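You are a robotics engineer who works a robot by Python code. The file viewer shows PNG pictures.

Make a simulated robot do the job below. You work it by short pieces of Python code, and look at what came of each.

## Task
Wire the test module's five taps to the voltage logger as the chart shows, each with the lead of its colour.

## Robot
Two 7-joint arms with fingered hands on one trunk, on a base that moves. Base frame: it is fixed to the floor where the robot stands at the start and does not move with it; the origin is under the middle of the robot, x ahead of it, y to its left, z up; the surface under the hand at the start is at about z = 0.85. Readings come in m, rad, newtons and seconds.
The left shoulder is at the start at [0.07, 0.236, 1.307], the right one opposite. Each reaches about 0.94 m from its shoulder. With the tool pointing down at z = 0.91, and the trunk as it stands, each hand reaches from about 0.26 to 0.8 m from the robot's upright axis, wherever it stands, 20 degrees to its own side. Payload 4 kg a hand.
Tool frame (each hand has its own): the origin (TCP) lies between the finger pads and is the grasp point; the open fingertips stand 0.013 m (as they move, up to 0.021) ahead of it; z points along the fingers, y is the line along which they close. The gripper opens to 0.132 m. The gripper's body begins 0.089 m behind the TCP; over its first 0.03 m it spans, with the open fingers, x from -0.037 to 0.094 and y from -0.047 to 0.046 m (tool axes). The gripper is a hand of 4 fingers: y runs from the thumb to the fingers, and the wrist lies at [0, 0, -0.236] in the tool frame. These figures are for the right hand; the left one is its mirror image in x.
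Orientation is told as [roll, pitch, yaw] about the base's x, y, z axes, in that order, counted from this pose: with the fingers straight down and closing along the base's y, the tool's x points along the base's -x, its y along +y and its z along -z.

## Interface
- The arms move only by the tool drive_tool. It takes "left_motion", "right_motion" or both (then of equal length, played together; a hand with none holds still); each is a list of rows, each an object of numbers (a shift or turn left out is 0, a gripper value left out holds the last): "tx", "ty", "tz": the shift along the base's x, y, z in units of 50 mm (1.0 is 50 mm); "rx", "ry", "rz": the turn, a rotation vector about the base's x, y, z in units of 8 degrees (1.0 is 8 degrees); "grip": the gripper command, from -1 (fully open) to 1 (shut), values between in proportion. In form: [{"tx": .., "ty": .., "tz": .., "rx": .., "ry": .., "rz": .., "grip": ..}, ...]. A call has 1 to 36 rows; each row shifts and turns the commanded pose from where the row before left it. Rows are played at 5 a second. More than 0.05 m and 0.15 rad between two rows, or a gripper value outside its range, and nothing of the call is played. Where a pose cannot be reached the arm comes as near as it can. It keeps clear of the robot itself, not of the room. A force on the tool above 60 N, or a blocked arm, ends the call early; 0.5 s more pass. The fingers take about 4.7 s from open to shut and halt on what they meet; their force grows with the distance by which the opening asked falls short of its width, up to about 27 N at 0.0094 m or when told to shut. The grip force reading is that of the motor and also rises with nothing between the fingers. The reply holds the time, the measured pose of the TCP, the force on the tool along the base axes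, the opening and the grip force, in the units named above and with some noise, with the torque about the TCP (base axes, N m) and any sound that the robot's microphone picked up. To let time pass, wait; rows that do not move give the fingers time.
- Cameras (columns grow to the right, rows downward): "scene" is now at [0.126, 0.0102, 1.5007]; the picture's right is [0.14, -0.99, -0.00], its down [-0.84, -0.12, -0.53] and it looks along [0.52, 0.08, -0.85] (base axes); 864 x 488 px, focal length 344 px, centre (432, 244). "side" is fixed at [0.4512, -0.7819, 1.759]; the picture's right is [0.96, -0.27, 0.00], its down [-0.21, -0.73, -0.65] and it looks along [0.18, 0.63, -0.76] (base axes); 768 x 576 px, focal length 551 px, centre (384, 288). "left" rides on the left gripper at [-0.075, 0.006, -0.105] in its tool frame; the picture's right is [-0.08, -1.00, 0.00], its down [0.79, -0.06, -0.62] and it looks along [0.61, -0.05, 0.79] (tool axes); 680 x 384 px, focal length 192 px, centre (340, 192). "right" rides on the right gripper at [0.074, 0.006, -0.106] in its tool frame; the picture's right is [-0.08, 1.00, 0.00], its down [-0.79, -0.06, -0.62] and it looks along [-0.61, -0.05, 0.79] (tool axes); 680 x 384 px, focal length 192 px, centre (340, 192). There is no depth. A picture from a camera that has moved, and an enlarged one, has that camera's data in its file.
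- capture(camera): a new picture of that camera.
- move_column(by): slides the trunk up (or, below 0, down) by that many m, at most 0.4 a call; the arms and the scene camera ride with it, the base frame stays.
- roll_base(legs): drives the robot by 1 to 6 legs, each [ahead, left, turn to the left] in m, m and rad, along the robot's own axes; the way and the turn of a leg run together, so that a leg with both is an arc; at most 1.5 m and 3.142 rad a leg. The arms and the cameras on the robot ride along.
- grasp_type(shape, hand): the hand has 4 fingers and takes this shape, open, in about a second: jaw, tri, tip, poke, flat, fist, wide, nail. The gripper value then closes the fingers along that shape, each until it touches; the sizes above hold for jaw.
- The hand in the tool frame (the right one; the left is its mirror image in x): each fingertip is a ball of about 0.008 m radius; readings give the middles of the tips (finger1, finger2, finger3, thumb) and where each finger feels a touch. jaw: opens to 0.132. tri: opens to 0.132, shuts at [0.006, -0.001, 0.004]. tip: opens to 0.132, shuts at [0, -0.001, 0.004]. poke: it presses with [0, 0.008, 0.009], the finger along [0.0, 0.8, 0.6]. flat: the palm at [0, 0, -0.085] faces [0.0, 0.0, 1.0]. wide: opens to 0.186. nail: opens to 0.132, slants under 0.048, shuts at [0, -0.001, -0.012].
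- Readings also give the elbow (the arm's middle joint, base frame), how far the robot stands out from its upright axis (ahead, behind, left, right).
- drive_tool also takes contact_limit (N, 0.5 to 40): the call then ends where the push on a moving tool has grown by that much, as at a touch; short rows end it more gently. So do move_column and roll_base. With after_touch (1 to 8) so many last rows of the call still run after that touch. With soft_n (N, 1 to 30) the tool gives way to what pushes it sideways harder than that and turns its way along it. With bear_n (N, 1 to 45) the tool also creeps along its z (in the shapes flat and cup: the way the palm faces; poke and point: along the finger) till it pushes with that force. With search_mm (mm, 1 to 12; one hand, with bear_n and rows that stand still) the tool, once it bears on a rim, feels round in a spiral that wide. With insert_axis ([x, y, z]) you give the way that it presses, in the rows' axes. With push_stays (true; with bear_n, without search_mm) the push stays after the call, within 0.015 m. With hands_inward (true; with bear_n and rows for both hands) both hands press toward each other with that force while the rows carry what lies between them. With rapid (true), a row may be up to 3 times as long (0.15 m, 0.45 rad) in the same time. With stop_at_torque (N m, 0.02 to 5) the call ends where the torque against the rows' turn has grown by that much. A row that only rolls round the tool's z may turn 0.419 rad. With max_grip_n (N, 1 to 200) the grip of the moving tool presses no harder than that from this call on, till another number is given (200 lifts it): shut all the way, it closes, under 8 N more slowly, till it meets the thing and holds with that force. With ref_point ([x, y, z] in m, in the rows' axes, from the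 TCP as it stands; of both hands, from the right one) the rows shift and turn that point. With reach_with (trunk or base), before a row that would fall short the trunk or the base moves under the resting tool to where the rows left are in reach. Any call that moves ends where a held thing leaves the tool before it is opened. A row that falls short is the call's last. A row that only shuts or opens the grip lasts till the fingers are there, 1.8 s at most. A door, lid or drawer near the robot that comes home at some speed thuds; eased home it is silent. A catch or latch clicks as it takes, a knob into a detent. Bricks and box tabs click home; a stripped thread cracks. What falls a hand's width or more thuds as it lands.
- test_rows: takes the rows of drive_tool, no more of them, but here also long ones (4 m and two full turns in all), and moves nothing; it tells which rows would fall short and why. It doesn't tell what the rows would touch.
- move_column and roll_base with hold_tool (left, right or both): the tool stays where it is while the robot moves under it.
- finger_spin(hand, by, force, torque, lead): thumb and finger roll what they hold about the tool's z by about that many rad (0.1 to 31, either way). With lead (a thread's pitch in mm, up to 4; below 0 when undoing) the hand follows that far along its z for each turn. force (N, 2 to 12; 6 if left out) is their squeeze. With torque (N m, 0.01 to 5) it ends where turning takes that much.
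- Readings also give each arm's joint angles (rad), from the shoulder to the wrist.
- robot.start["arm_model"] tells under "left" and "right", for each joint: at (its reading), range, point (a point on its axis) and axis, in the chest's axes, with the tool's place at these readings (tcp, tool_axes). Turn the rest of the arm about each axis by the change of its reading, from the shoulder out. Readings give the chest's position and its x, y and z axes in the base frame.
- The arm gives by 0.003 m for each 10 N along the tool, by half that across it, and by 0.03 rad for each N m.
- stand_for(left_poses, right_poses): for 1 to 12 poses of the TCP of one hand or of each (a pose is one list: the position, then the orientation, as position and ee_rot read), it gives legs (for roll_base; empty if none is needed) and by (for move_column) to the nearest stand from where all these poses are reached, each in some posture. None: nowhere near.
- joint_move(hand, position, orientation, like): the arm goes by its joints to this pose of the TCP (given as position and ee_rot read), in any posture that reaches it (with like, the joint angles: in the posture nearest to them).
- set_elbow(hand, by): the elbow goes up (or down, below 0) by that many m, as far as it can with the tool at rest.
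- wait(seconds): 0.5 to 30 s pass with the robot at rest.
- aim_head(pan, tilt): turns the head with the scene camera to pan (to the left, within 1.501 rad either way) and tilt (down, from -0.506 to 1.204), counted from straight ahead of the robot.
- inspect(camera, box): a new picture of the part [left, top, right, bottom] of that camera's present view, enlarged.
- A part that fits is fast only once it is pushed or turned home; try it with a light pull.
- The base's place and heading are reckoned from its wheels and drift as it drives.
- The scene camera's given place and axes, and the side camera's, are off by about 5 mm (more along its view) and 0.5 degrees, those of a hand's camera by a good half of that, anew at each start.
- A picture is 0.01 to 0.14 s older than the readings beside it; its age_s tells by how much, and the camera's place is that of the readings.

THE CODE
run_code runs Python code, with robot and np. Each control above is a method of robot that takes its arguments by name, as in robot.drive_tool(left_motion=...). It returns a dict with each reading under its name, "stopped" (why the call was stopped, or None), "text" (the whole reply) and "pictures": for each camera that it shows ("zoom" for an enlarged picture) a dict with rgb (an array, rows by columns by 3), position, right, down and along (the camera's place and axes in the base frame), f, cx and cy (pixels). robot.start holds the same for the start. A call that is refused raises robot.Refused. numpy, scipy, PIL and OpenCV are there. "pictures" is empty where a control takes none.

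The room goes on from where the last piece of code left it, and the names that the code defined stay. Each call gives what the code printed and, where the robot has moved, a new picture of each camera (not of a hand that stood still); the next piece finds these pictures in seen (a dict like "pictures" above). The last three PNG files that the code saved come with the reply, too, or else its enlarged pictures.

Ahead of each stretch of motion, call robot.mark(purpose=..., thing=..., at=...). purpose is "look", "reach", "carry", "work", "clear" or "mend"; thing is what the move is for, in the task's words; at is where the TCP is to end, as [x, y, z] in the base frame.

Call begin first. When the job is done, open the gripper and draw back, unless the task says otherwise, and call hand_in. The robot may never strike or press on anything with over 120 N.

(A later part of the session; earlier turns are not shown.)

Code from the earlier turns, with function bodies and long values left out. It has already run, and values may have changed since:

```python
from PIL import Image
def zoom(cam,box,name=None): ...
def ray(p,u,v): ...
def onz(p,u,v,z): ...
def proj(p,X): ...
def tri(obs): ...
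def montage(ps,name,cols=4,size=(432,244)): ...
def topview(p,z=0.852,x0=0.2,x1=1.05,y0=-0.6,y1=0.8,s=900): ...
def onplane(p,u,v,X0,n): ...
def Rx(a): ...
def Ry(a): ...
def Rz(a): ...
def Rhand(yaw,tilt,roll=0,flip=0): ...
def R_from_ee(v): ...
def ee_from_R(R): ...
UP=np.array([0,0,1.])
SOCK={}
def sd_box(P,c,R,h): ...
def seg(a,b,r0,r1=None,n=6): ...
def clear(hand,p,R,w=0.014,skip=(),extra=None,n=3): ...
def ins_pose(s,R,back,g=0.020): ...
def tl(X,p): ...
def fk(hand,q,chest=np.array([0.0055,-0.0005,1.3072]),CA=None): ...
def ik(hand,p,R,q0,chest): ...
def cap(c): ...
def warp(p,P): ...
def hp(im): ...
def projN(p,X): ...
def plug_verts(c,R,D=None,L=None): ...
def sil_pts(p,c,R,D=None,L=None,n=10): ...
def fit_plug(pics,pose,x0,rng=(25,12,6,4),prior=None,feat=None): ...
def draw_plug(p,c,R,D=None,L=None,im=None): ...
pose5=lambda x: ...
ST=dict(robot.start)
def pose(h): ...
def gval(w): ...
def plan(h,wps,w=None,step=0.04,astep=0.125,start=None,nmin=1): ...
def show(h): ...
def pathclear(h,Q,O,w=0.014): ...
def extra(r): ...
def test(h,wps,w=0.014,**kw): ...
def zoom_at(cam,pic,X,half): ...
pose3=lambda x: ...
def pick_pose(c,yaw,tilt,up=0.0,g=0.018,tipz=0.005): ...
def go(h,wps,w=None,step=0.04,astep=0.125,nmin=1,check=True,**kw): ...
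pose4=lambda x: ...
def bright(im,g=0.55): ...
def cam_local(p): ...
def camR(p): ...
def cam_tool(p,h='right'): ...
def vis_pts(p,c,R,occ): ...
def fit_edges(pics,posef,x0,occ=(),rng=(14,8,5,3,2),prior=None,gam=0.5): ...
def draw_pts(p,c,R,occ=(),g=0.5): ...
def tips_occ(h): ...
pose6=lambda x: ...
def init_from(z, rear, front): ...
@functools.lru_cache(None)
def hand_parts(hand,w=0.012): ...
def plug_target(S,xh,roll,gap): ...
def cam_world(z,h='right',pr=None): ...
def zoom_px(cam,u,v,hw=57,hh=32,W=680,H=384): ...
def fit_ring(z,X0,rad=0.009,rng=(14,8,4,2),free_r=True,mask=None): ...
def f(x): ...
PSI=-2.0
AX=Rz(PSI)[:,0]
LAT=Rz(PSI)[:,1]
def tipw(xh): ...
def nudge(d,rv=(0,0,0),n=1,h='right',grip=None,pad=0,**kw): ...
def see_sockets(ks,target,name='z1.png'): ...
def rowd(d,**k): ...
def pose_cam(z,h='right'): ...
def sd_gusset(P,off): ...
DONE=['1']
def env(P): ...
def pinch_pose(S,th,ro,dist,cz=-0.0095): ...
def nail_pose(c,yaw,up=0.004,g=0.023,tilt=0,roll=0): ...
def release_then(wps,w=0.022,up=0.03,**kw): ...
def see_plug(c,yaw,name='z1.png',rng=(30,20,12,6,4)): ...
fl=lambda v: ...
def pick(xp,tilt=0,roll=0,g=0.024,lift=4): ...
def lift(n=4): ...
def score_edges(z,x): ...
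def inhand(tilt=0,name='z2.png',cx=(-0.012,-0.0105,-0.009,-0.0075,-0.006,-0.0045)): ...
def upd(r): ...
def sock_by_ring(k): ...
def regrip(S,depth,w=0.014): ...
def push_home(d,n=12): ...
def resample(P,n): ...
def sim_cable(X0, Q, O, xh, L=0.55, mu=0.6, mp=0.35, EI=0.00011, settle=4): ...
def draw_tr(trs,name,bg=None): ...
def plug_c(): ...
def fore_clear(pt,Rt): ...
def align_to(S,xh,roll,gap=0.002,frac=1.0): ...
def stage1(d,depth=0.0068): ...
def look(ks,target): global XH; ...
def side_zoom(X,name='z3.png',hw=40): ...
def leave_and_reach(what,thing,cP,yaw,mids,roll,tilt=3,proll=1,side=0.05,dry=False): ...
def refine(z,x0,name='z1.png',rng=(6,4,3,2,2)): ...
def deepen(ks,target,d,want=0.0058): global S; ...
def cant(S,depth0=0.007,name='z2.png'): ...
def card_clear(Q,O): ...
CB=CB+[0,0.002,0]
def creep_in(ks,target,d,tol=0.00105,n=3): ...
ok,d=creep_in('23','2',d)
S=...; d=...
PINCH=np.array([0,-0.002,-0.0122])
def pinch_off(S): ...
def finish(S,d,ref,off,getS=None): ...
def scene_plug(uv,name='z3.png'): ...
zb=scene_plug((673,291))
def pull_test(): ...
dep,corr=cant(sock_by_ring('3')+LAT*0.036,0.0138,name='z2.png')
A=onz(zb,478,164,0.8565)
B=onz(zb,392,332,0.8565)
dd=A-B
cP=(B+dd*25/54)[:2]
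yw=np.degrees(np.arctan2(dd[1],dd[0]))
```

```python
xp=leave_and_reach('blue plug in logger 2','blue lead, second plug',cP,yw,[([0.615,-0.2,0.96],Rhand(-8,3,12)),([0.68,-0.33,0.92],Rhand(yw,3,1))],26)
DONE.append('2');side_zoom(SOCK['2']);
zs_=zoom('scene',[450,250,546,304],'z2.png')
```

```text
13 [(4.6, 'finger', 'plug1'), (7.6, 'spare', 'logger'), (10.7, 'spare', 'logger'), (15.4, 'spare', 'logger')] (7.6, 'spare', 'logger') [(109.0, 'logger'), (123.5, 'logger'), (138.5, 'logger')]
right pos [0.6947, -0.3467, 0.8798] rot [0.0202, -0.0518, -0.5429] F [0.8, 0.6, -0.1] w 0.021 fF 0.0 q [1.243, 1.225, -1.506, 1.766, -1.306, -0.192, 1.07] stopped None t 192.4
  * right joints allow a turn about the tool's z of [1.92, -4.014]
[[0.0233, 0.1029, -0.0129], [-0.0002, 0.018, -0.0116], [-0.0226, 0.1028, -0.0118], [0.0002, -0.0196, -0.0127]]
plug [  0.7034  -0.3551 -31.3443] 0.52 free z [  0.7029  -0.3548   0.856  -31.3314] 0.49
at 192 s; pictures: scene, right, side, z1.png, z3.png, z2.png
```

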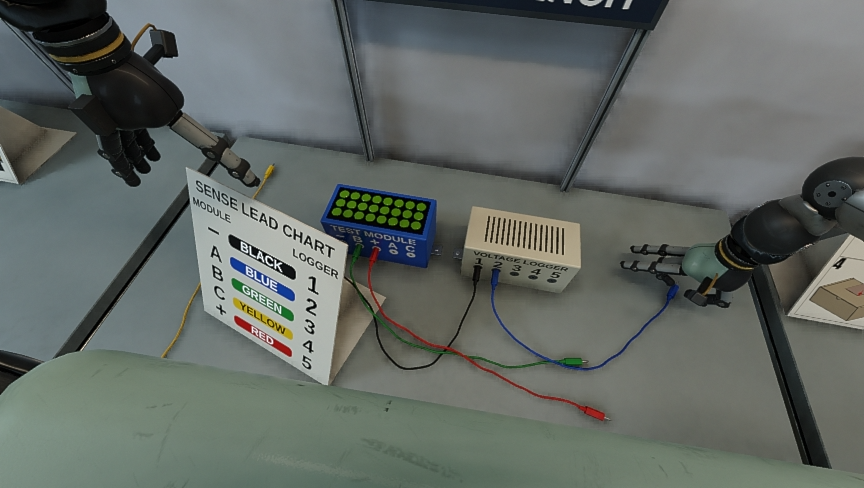

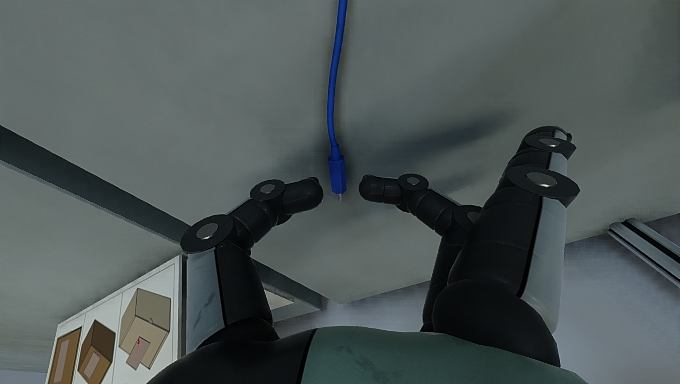

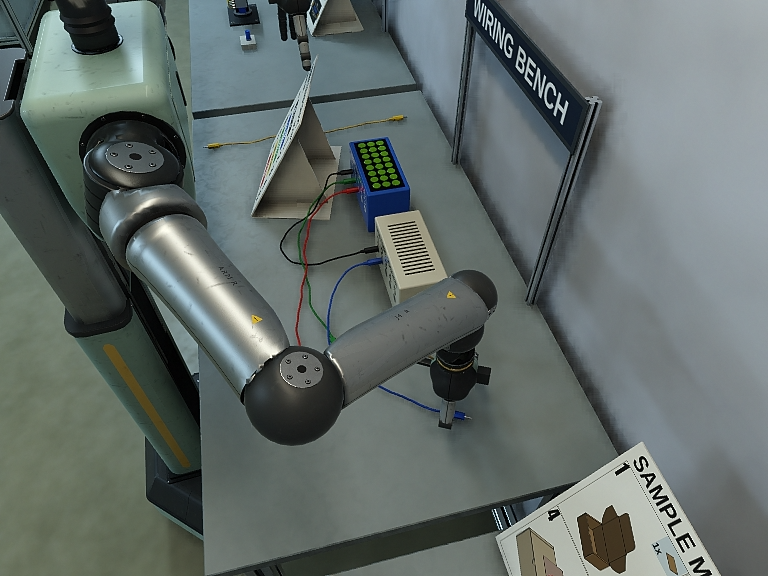

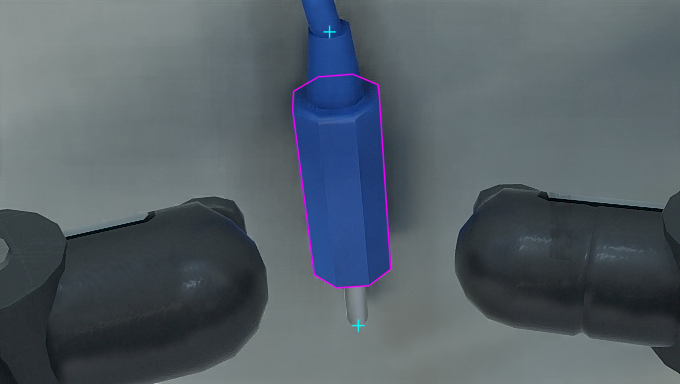

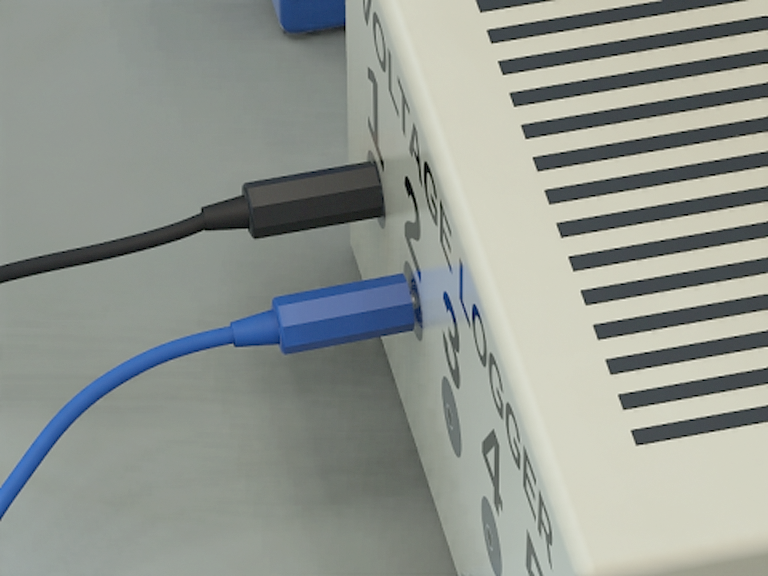

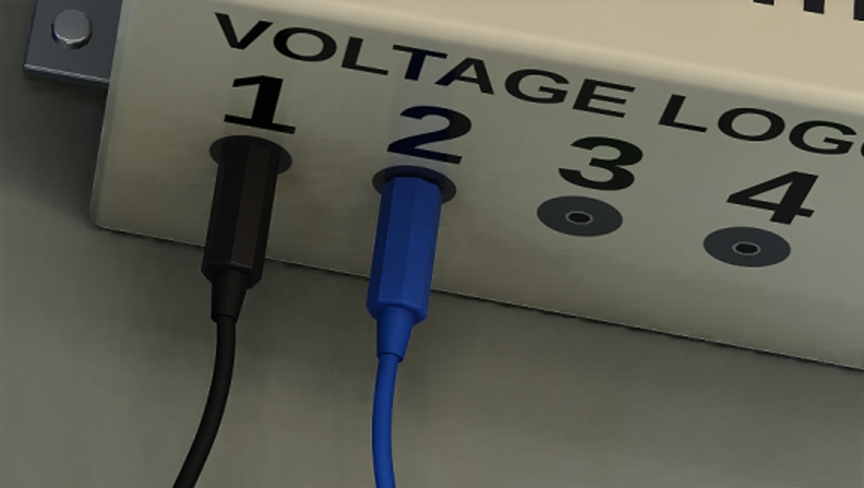

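```python
side_zoom(SOCK['B'],hw=32)
r=pick(xp,tilt=3,roll=1,g=0.0255)
robot.mark(purpose='carry',thing='blue lead to module tap A',at=[0.632,0.222,0.893])
r=lift()
XH=inhand(3)
ptA,RtA=plug_target(SOCK['A'],XH,27,0.009);ptA=ptA+UP*0.002
wp=[([0.62,-0.27,1.02],Rhand(-20,5,12)),([0.585,-0.05,1.06],Rhand(-3,8,24)),([0.60,0.14,0.97],RtA),(ptA,RtA)]
test('right',wp,0.012);print(fore_clear(ptA,RtA))
```

```text
* right joints allow a turn about the tool's z of [1.92, -4.014]
right pos [0.6974, -0.3529, 0.8497] rot [0.0163, -0.0522, -0.5433] F [1.2, -0.1, -0.3] w 0.021 fF 0.0 q [1.218, 1.201, -1.567, 1.709, -1.218, -0.204, 1.031] stopped None t 193.8
  err mm [ 1.7 -4.1  0.6] deg [-0.05  0.04  0.26]
right pos [0.6976, -0.3526, 0.8475] rot [0.0175, -0.0521, -0.5421] F [0.0, 0.7, 1.2] w 0.0212 fF 0.1 q [1.211, 1.197, -1.567, 1.7, -1.211, -0.206, 1.026] stopped None t 194.9
[None, None, None, [0.0017, -0.0184, -0.0031]]
right pos [0.6974, -0.3505, 0.8479] rot [0.0323, -0.0532, -0.5406] F [-0.4, 1.3, 4.3] w 0.0079 fF 4.9 q [1.208, 1.203, -1.564, 1.707, -1.199, -0.199, 1.023] stopped None t 196.8
[[0.0225, 0.097, -0.001], [-0.0001, 0.0044, -0.0113], [-0.022, 0.0931, 0.0023], [0.0004, -0.0069, -0.0123]] [[0.023, 0.0962, -0.0066], [-0.0004, 0.011, -0.011], [-0.0228, 0.0936, -0.0048], [0.0001, -0.0152, -0.0126]]
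right pos [0.698, -0.3532, 0.8783] rot [0.0199, -0.0526, -0.5415] F [-0.6, 1.2, -0.3] w 0.0079 fF 4.9 q [1.257, 1.223, -1.532, 1.745, -1.29, -0.185, 1.054] stopped None t 198.0
[None, [-0.0005, 0.0049, -0.0108], None, [0.0001, -0.007, -0.0115]] [[0.0233, 0.0892, -0.0014], [-0.0004, 0.011, -0.011], [-0.0231, 0.0824, 0.0008], [0.0001, -0.0152, -0.0126]]
[np.float64(1.313), np.float64(1.312), np.float64(1.31), np.float64(1.024), np.float64(1.024), np.float64(0.707)]
inhand c mm [-8.1 -1.6 -8.9] yaw,pitch,roll [-1.6  4.  -0.2] res 0.25 120 tip [-37.   -2.4  -6.9]
21 ((11.9, 'finger', 'plug+'), 21) right hand would fall short: row 9, 10, 11 (row 9: joint 4, 5 at its end (1 is at the shoulder); short by 0.012 m and 0.017 rad; another posture of the arm reaches the last pose; with reach_with the robot looks for a place from which the rows are in reach)
right fingertips at the last pose, as now bent (base frame): [[0.606, 0.304, 0.935], [0.628, 0.228, 0.909], [0.652, 0.296, 0.932], [0.627, 0.20
(77.3, 'board')
at 198 s; pictures: scene, right, side, z3.png, z2.png
```

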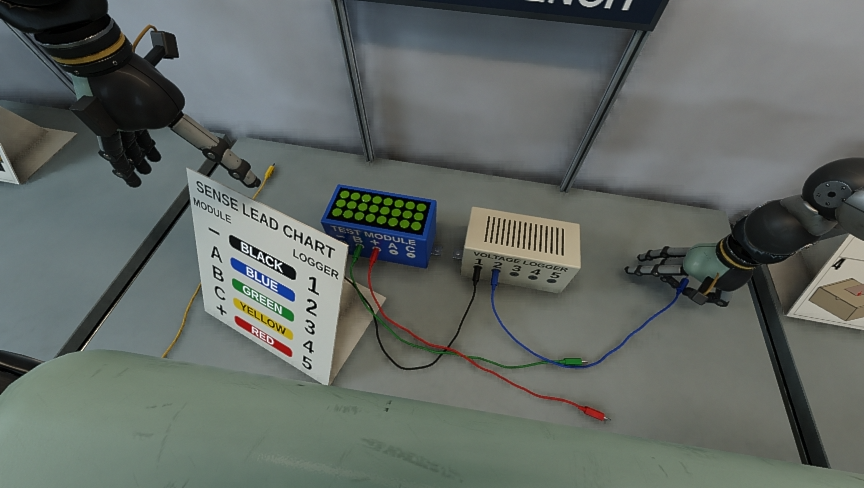

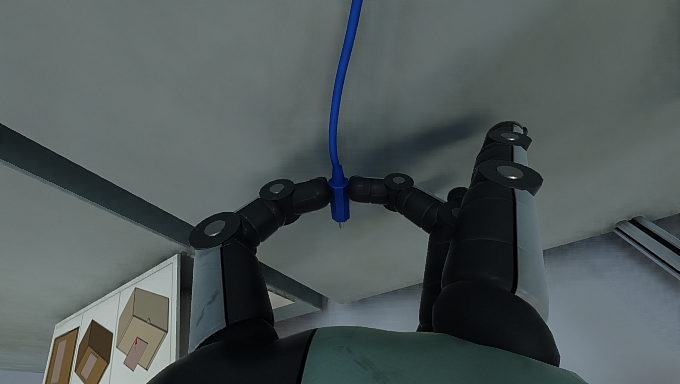

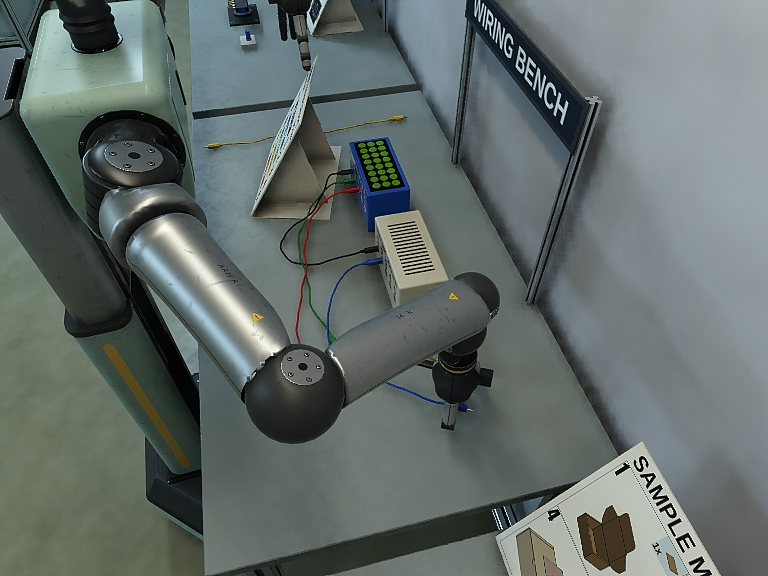

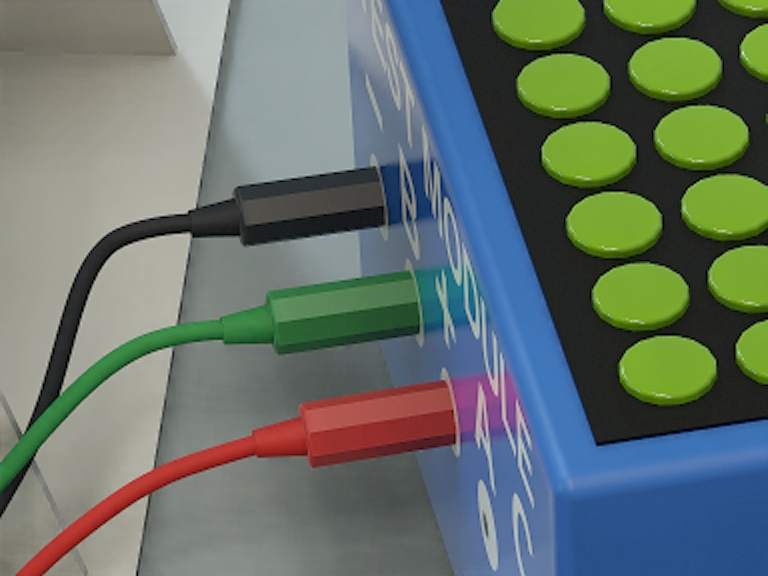

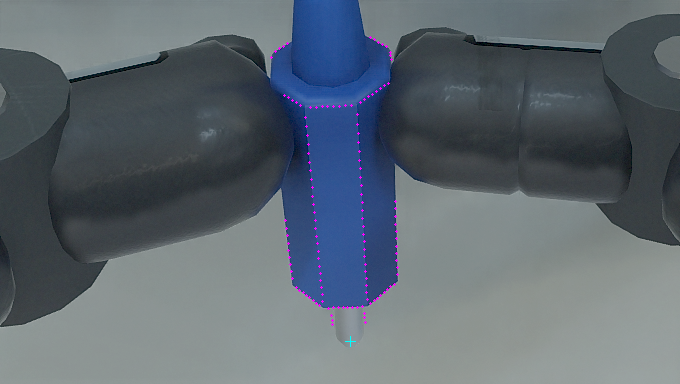

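```python
wp=[([0.67,-0.27,1.02],Rhand(-20,5,15)),([0.64,-0.05,1.07],Rhand(-3,8,27)),([0.61,0.14,0.98],RtA),(ptA,RtA)]
rows,Q,O=plan('right',wp);print(pathclear('right',Q,O,0.012));assert pathclear('right',Q,O,0.012)[0][0]>8
r=go('right',wp)
S,d=look('AC','A')
```

```text
((11.9, 'finger', 'plug+'), 21)
  * right_touch [None, [-0.0004, 0.0048, -0.0108], None, [0.0001, -0.0067, -0.0125]]
  * right joints allow a turn about the tool's z of [1.745, -5.061]
right pos [0.6298, 0.2218, 0.895] rot [0.4628, -0.0675, -0.0454] F [0.4, -0.5, 0.1] w 0.0078 fF 4.7 q [1.215, 0.213, -1.597, 1.808, -1.049, -0.422, 1.443] stopped None t 203.2
  err mm [ 0.9 -1.3 -0.3] deg [-0.42  0.42 -0.26]
inhand c mm [-8.  -1.5 -8.9] yaw,pitch,roll [-1.2  4.8 -0.7] res 0.25 135 tip [-36.9  -2.1  -6.5]
   A by ring size [ 0.6 -0.8 -0.5] on plane [-0.  -1.  -0.1] 0.24
   C by ring size [ 0.4 -0.8 -0.3] on plane [-0.  -0.8 -0. ] 0.25
shift [ 0.5 -0.9 -0.4] res 0.14 | socket-tip: gap 8.7 left 0.15 up -1.62 | plug yaw 0.5 pitch-up -0.9
at 203 s; pictures: scene, right, side, z2.png, z1.png
```

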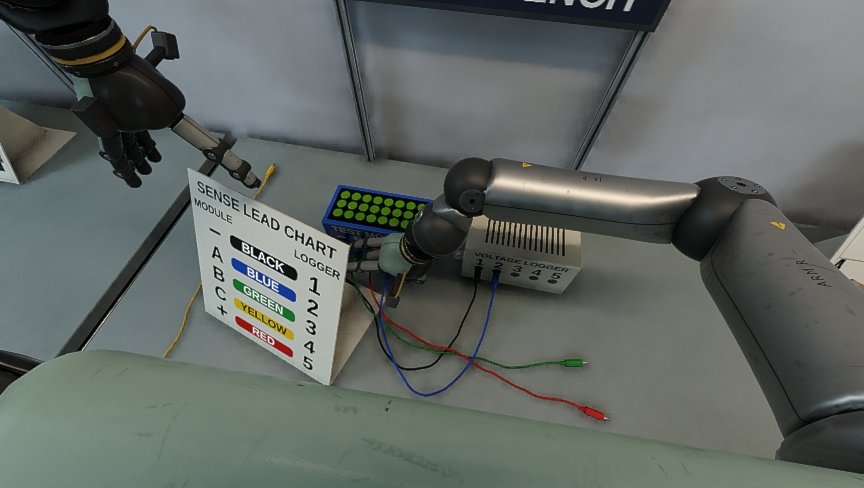

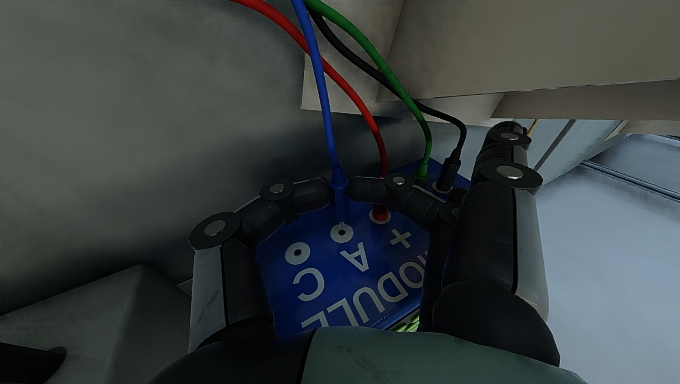

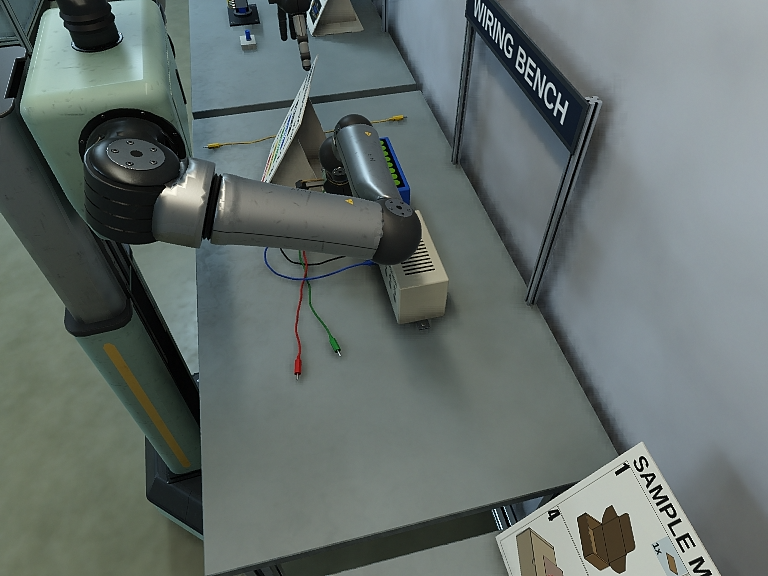

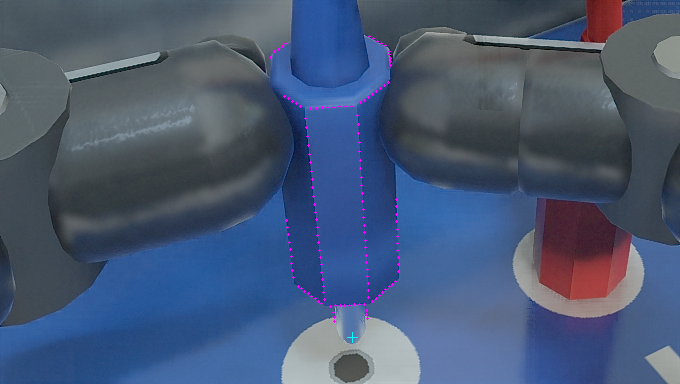

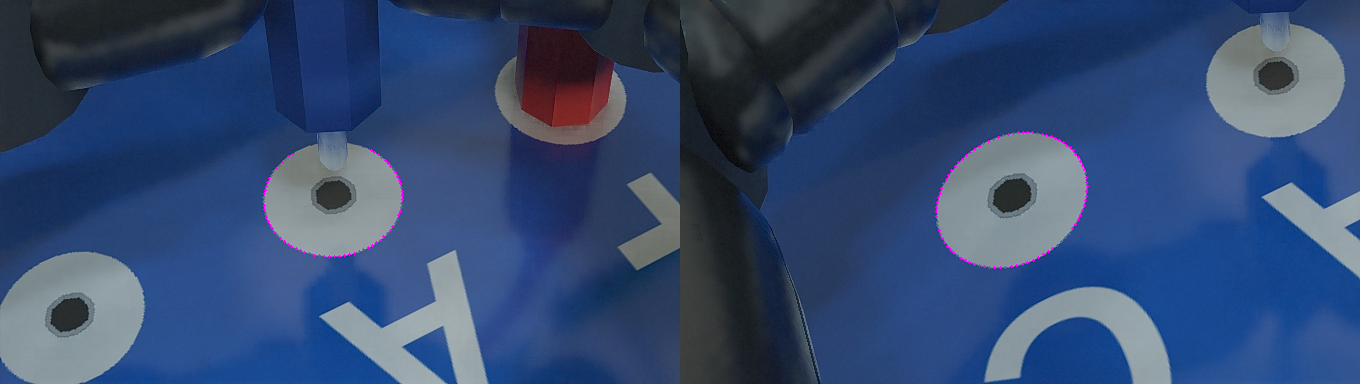

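```python
PINCH=np.array([0,-0.002,-0.0116])
def push_home(d,n=12):
    c=(d-AX*(d@AX))*0.7
    rows=[rowd(AX*0.0005+c)]+[rowd(AX*0.00125)]*n+[{}]*2
    r=upd(robot.drive_tool(right_motion=rows,contact_limit=22));show('right');extra(r);print(r['right_torque']);return r
robot.mark(purpose='work',thing='blue lead into module tap A',at=[0.642,0.222,0.893])
ok,d=creep_in('AC','A',d)
if ok:
    r=stage1(d,depth=0.0062);S,d=look('AC','A');d=deepen('AC','A',d,want=0.0056)
    if -d@AX>0.005: print(finish(S,d,'C',0.036))
side_zoom(SOCK['A']);
```

```text
inhand c mm [-7.9 -1.5 -8.9] yaw,pitch,roll [-1.2  4.8 -0.9] res 0.26 133 tip [-36.8  -2.1  -6.5]
   A by ring size [-0.5 -0.7 -0.7] on plane [-0.  -0.6 -1. ] 0.24
   C by ring size [-0.7 -0.8 -0.5] on plane [-0.  -0.8 -1. ] 0.24
shift [-0.6 -0.8 -0.6] res 0.14 | socket-tip: gap 3.3 left -1.14 up -0.54 | plug yaw 0.5 pitch-up -1.0
inhand c mm [-7.9 -1.5 -8.9] yaw,pitch,roll [-1.2  4.8 -0.8] res 0.27 129 tip [-36.8  -2.1  -6.5]
   A by ring size [-0.5 -0.9 -0.6] on plane [-0.  -0.8 -0.9] 0.21
   C by ring size [-0.7 -1.  -0.4] on plane [-0.  -1.  -0.8] 0.24
shift [-0.6 -1.  -0.5] res 0.27 | socket-tip: gap 2.2 left -1.39 up -0.71 | plug yaw 0.5 pitch-up -0.9
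inhand c mm [-7.9 -1.5 -8.9] yaw,pitch,roll [-1.2  4.9 -0.8] res 0.25 133 tip [-36.8  -2.1  -6.4]
   A by ring size [ 0.7 -1.4 -0.6] on plane [-0.1 -1.6 -0.1] 0.24
   C by ring size [ 0.4 -1.4 -0.4] on plane [-0.  -1.4 -0.1] 0.24
shift [ 0.5 -1.4 -0.5] res 0.03 | socket-tip: gap 0.8 left -0.13 up 0.43 | plug yaw 0.4 pitch-up -1.0
right pos [0.6434, 0.223, 0.8938] rot [0.464, -0.0683, -0.0445] F [-4.9, 0.3, -0.1] w 0.007 fF 8.3 q [1.216, 0.209, -1.592, 1.758, -1.037, -0.394, 1.4] stopped None t 207.3
  * left_mean force [0.09, -0.31, 0.45]
  * right_mean force [-3.97, -0.74, 0.81]
  * right_touch [None, [0.0003, 0.0046, -0.0108], None, [-0.0001, -0.0075, -0.0116]]
  * right joints allow a turn about the tool's z of [1.745, -4.887]
[-0.02, -0.06, -0.03]
inhand c mm [-7.5 -1.6 -9.3] yaw,pitch,roll [-2.7  3.6 -4.2] res 0.25 126 tip [-36.4  -3.   -7.5]
   A by ring size [-0.1 -0.8  0.8] on plane [-0.  -0.7  0.8] 0.23
   C by ring size [-0.4 -0.8  1.1] on plane [-0.  -0.8  0.8] 0.22
shift [-0.3 -0.8  1. ] res 0.01 | socket-tip: gap -5.1 left -0.33 up 0.48 | plug yaw -1.4 pitch-up -0.5
right pos [0.6467, 0.2224, 0.8917] rot [0.4651, -0.0684, -0.0456] F [-3.6, -0.4, 0.1] w 0.007 fF 8.0 q [1.216, 0.211, -1.592, 1.752, -1.035, -0.393, 1.395] stopped None t 208.1
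  * right_touch [None, [0.0003, 0.0046, -0.0101], None, [-0.0003, -0.0068, -0.0122]]
  * right joints allow a turn about the tool's z of [1.745, -4.887]
inhand c mm [-7.6 -1.4 -9.5] yaw,pitch,roll [-1.7  3.1 -4.4] res 0.26 132 tip [-36.6  -2.3  -7.9]
   A by ring size [ 1.1 -0.9 -0.7] on plane [-0.  -1.2  0.2] 0.24
   C by ring size [ 0.7 -0.9 -0.4] on plane [-0.  -0.9  0.1] 0.23
shift [ 0.8 -0.9 -0.5] res 0.16 | socket-tip: gap -7.4 left -0.25 up 0.34 | plug yaw -0.8 pitch-up 0.4
regrip move [-13.5   0.7  -0.6]
right pos [0.6313, 0.2243, 0.891] rot [0.463, -0.0686, -0.0464] F [-0.9, -0.2, 0.0] w 0.0008 fF 8.1 q [1.206, 0.208, -1.595, 1.789, -1.045, -0.422, 1.428] stopped None t 211.8
  * left_mean force [0.13, 0.04, 0.02]
  * right_mean force [-0.7, -0.03, 0.09]
  * right_touch [None, [0.0002, 0.0014, -0.0101], None, [-0.0008, -0.0037, -0.0096]]
  * right joints allow a turn about the tool's z of [1.745, -5.061]
[[0.0227, 0.0823, 0.0017], [-0.0002, 0.0079, -0.0104], [-0.0235, 0.0885, -0.0019], [0.0007, -0.0105, -0.0131]]
socket-pinch: dist 43.4 left -1.90 up 1.62
    1.091 [ 6.9 -2.7  2.  19.2  0.   0.4]
    1.091 [ 6.9 -2.7  2.  19.2  0.   0.4]
    1.05 [ 6.3 -3.6  4.1 64.3 -0.3  1.1]
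rear in tool [-0.4 -1.3 -9.7]
corr [-0.0001 -0.002   0.0015] [-0.0001 -0.0019  0.0016]
right pos [0.6406, 0.2226, 0.8927] rot [0.4634, -0.0658, -0.0409] F [-12.6, -0.2, 0.1] w 0.0008 fF 7.8 q [1.229, 0.213, -1.604, 1.768, -1.031, -0.386, 1.412] stopped None t 214.9
  * left_mean force [-0.29, 0.0, 0.34]
  * right_mean force [-12.09, -0.85, -0.28]
  * right_touch [None, [-0.0005, 0.0017, -0.0097], None, [-0.0029, -0.0058, -0.0103]]
  * right joints allow a turn about the tool's z of [1.745, -4.887]
  * heard snap
[0.02, -0.07, -0.06]
right pos [0.6388, 0.2201, 0.892] rot [0.4614, -0.0673, -0.0466] F [1.0, 1.8, 0.4] w 0.0007 fF 8.0 q [1.225, 0.216, -1.602, 1.784, -1.035, -0.401, 1.424] stopped None t 216.4
  * left_mean force [-0.49, 0.04, -0.31]
  * right_mean force [1.05, 1.23, -0.28]
  * right_touch [None, [-0.0009, 0.0014, -0.0093], None, [-0.0012, -0.0045, -0.0096]]
  * right joints allow a turn about the tool's z of [1.745, -5.061]
True
at 216 s; pictures: scene, right, side, z1.png, z2.png, z3.png
```

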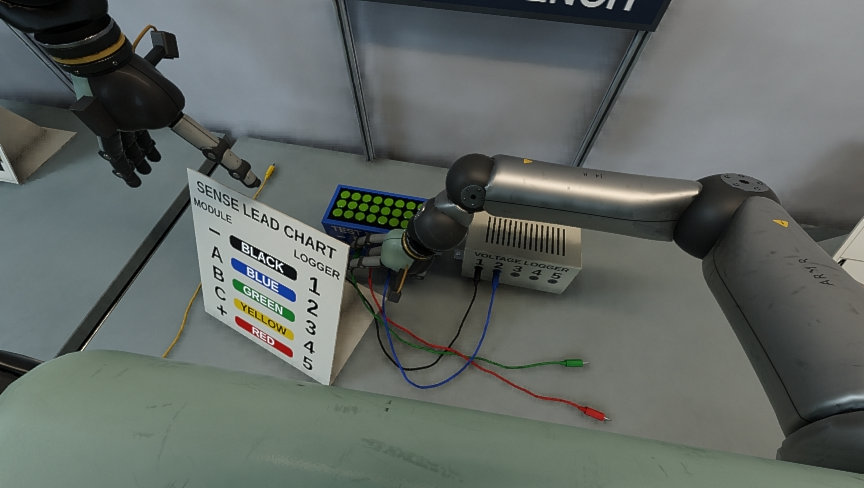

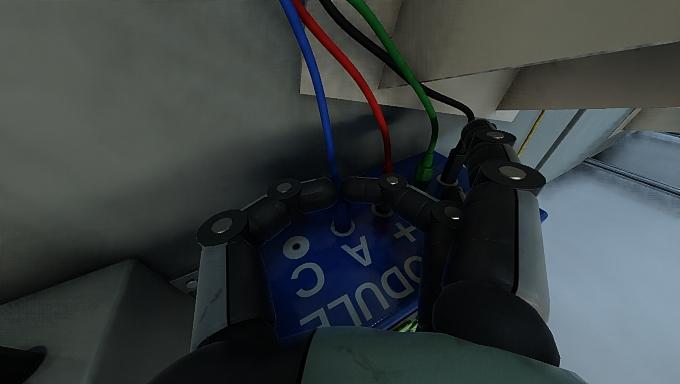

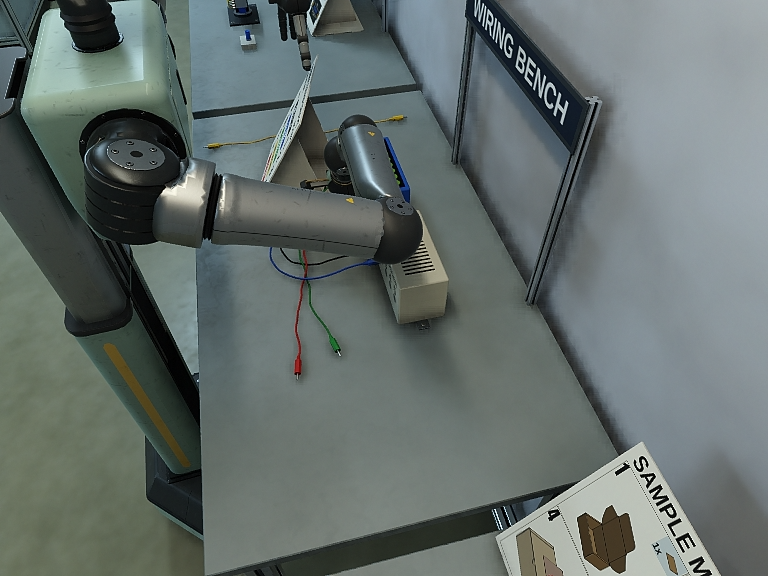

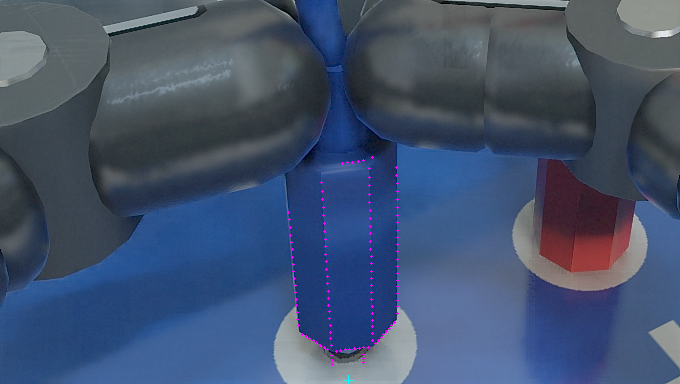

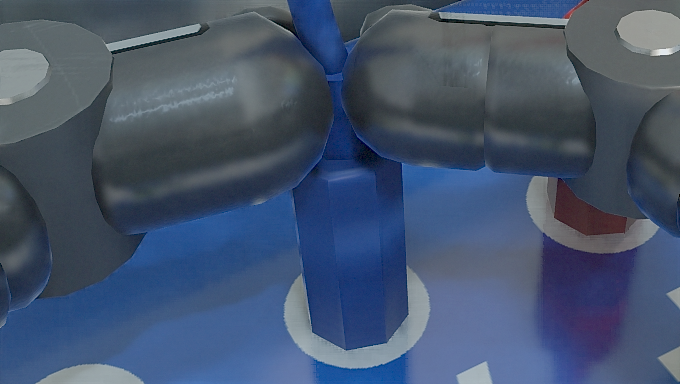

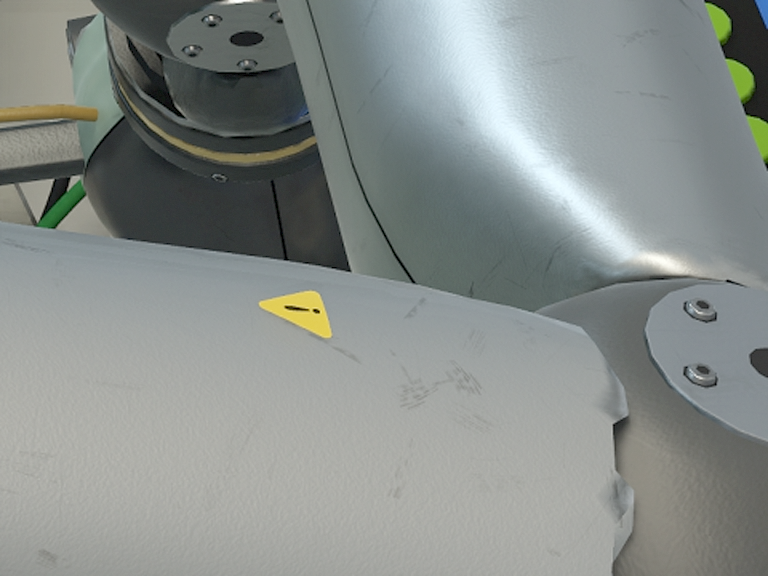

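```python
DONE.append('A')
p,R=pose('right');zr=Rz(PSI)@Rx(27)@UP;R2_=Rhand(PSI,4,26)
tg=SOCK['2']+[0.0004,-0.0003,0.0002]-AX*0.0385-R2_@PINCH
wpo=[(p+zr*0.02-AX*0.002,R),(p+zr*0.035-AX*0.012-LAT*0.05+UP*0.012,R),(tg+zr*0.045+LAT*0.04-AX*0.006,R2_),(tg+zr*0.018,R2_)]
rows,Q,O=plan('right',wpo,step=0.03);cl=[clear('right',q,o,0.02)[0] for q,o in zip(Q,O)];print(len(rows),cl)
t=robot.test_rows(right_motion=rows)['text'];assert 'every row is in reach' in t and min(cl[1:])[0]>4,t
robot.mark(purpose='clear',thing='blue plug in module tap A',at=fl(wpo[1][0]))
r=upd(robot.drive_tool(right_motion=[{'grip':gval(0.020)}]))
robot.mark(purpose='mend',thing='blue plug in logger 2',at=fl(tg))
r=upd(robot.drive_tool(right_motion=rows));show('right');extra(r)
Sm=sock_by_ring('3')+LAT*0.036;print(Sm-SOCK['2']);side_zoom(SOCK['A']);
```

```text
10 [(0.6, 'finger', 'plugA'), (7.2, 'finger', 'plugA'), (10.9, 'spare', 'module'), (19.8, 'spare', 'module'), (22.2, 'spare', 'module'), (21.0, 'spare', 'module'), (14.9, 'thumb', 'plug1'), (13.1, 'thumb', 'plug2'), (15.6, 'thumb', 'plug2'), (9.1, 'thumb', 'plug2'), (6.9, 'spare', 'logger')]
right pos [0.6285, 0.0091, 0.9083] rot [0.4562, -0.0654, -0.0663] F [0.5, 0.6, -0.3] w 0.0195 fF 0.0 q [1.192, 0.85, -1.539, 2.18, -1.019, -0.293, 1.223] stopped None t 220.4
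  * right joints allow a turn about the tool's z of [1.745, -4.363]
[-0.0008  0.0001 -0.0005]
at 220 s; pictures: scene, right, side, z3.png
```

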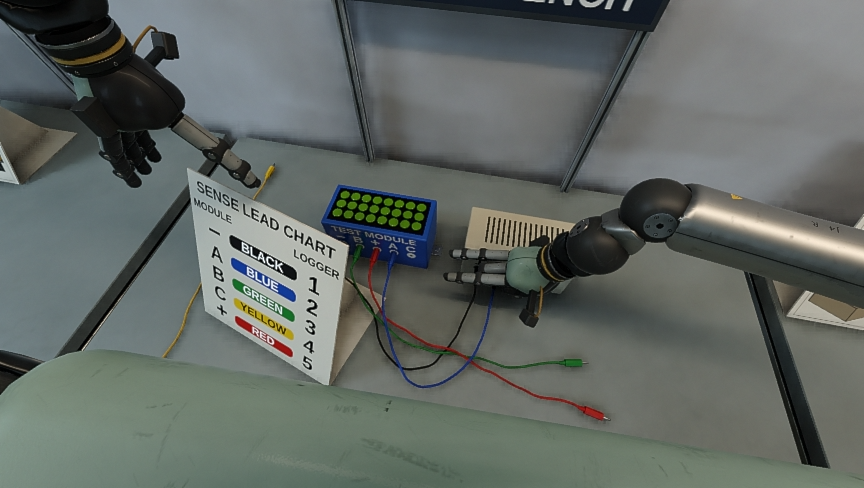

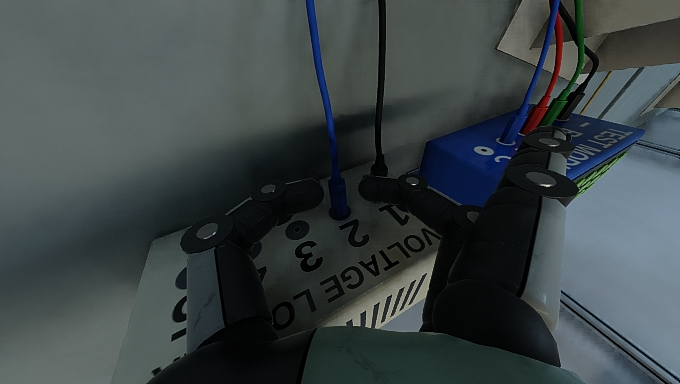

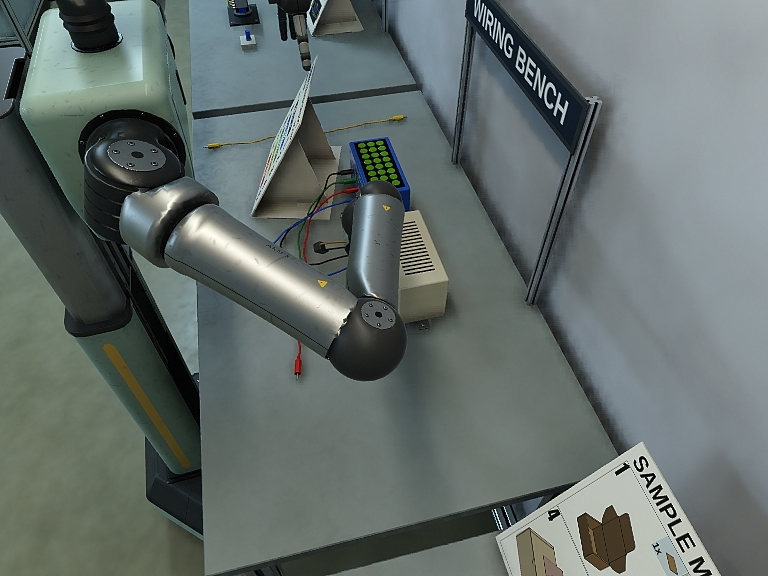

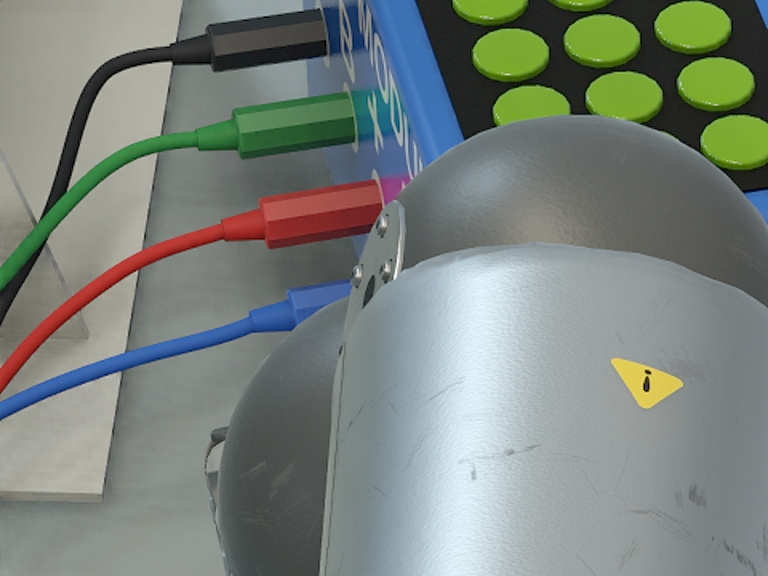

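```python
p,R=pose('right');dv=Sm-AX*0.038-R@PINCH-p
r=upd(robot.drive_tool(right_motion=[rowd(dv/3,grip=gval(0.015))]*3+[{'grip':1.0},{}],max_grip_n=8));show('right');extra(r)
Sm=sock_by_ring('3')+LAT*0.036;d2=pinch_off(Sm);dep,corr=cant(Sm,0.0128,name='z1.png');print(corr)
r=push_home(0.5*(corr+d2),n=7)
dep,corr=cant(sock_by_ring('3')+LAT*0.036,0.0138,name='z1.png')
pull_test()
dep,corr=cant(sock_by_ring('3')+LAT*0.036,0.0138,name='z2.png')
zb=scene_plug((574,363))
```

```text
right pos [0.6271, 0.016, 0.891] rot [0.4551, -0.0669, -0.0668] F [-1.0, -1.3, 0.0] w 0.0008 fF 6.5 q [1.155, 0.824, -1.555, 2.15, -0.99, -0.33, 1.196] stopped None t 223.0
  * left_mean force [0.08, -0.11, -0.02]
  * right_mean force [-0.29, -0.83, 0.18]
  * right_touch [None, [-0.0004, 0.0014, -0.0108], None, [-0.0009, -0.0055, -0.011]]
  * right joints allow a turn about the tool's z of [1.745, -4.363]
socket-pinch: dist 40.3 left -1.68 up 0.78
    0.991 [12.2 -2.   1.3 20.9  0.1  0.5]
    0.991 [12.2 -2.   1.4 20.9  0.1  0.5]
    0.924 [11.4 -3.5  4.7 21.1 -0.3  1.4]
rear in tool [ -2.6  -2.1 -11. ]
[-0.     -0.0013  0.0009]
right pos [0.6304, 0.0154, 0.8918] rot [0.4535, -0.0642, -0.0611] F [-12.0, 1.4, -0.1] w 0.0003 fF 8.0 q [1.173, 0.824, -1.571, 2.135, -0.981, -0.309, 1.185] stopped None t 225.1
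  * left_mean force [0.42, 0.32, 0.0]
  * right_mean force [-12.16, 0.64, -0.01]
  * right_touch [None, [-0.0014, 0.0014, -0.0106], None, [-0.0005, -0.0042, -0.0108]]
  * right joints allow a turn about the tool's z of [1.92, -4.363]
[-0.03, -0.11, -0.07]
    0.904 [13.4 -0.3  0.6 20.7 -0.1  0.5]
    0.904 [13.4 -0.3  0.6 20.6 -0.1  0.5]
    0.886 [13.8  0.5 -1.4 20.5  0.   0.1]
rear in tool [ -0.7  -1.8 -10.8]
right pos [0.6276, 0.0149, 0.8926] rot [0.454, -0.0678, -0.0656] F [-1.6, -0.8, -0.9] w 0.0003 fF 7.9 q [1.171, 0.826, -1.569, 2.15, -0.981, -0.323, 1.197] stopped None t 226.6
  * left_mean force [-0.12, -0.15, -0.08]
  * right_mean force [-1.82, -0.73, -1.23]
  * right_touch [None, [-0.0008, 0.0012, -0.011], None, [-0.0006, -0.005, -0.0114]]
  * right joints allow a turn about the tool's z of [1.745, -4.363]
    0.909 [13.4 -0.6  0.1 20.5 -0.1  0.5]
    0.909 [13.4 -0.6  0.1 20.5 -0.1  0.5]
    0.884 [13.8  0.2 -1.9 20.5  0.1  0.1]
rear in tool [ -2.   -2.1 -10.3]
at 227 s; pictures: scene, right, side, z1.png, z2.png, z3.png
```

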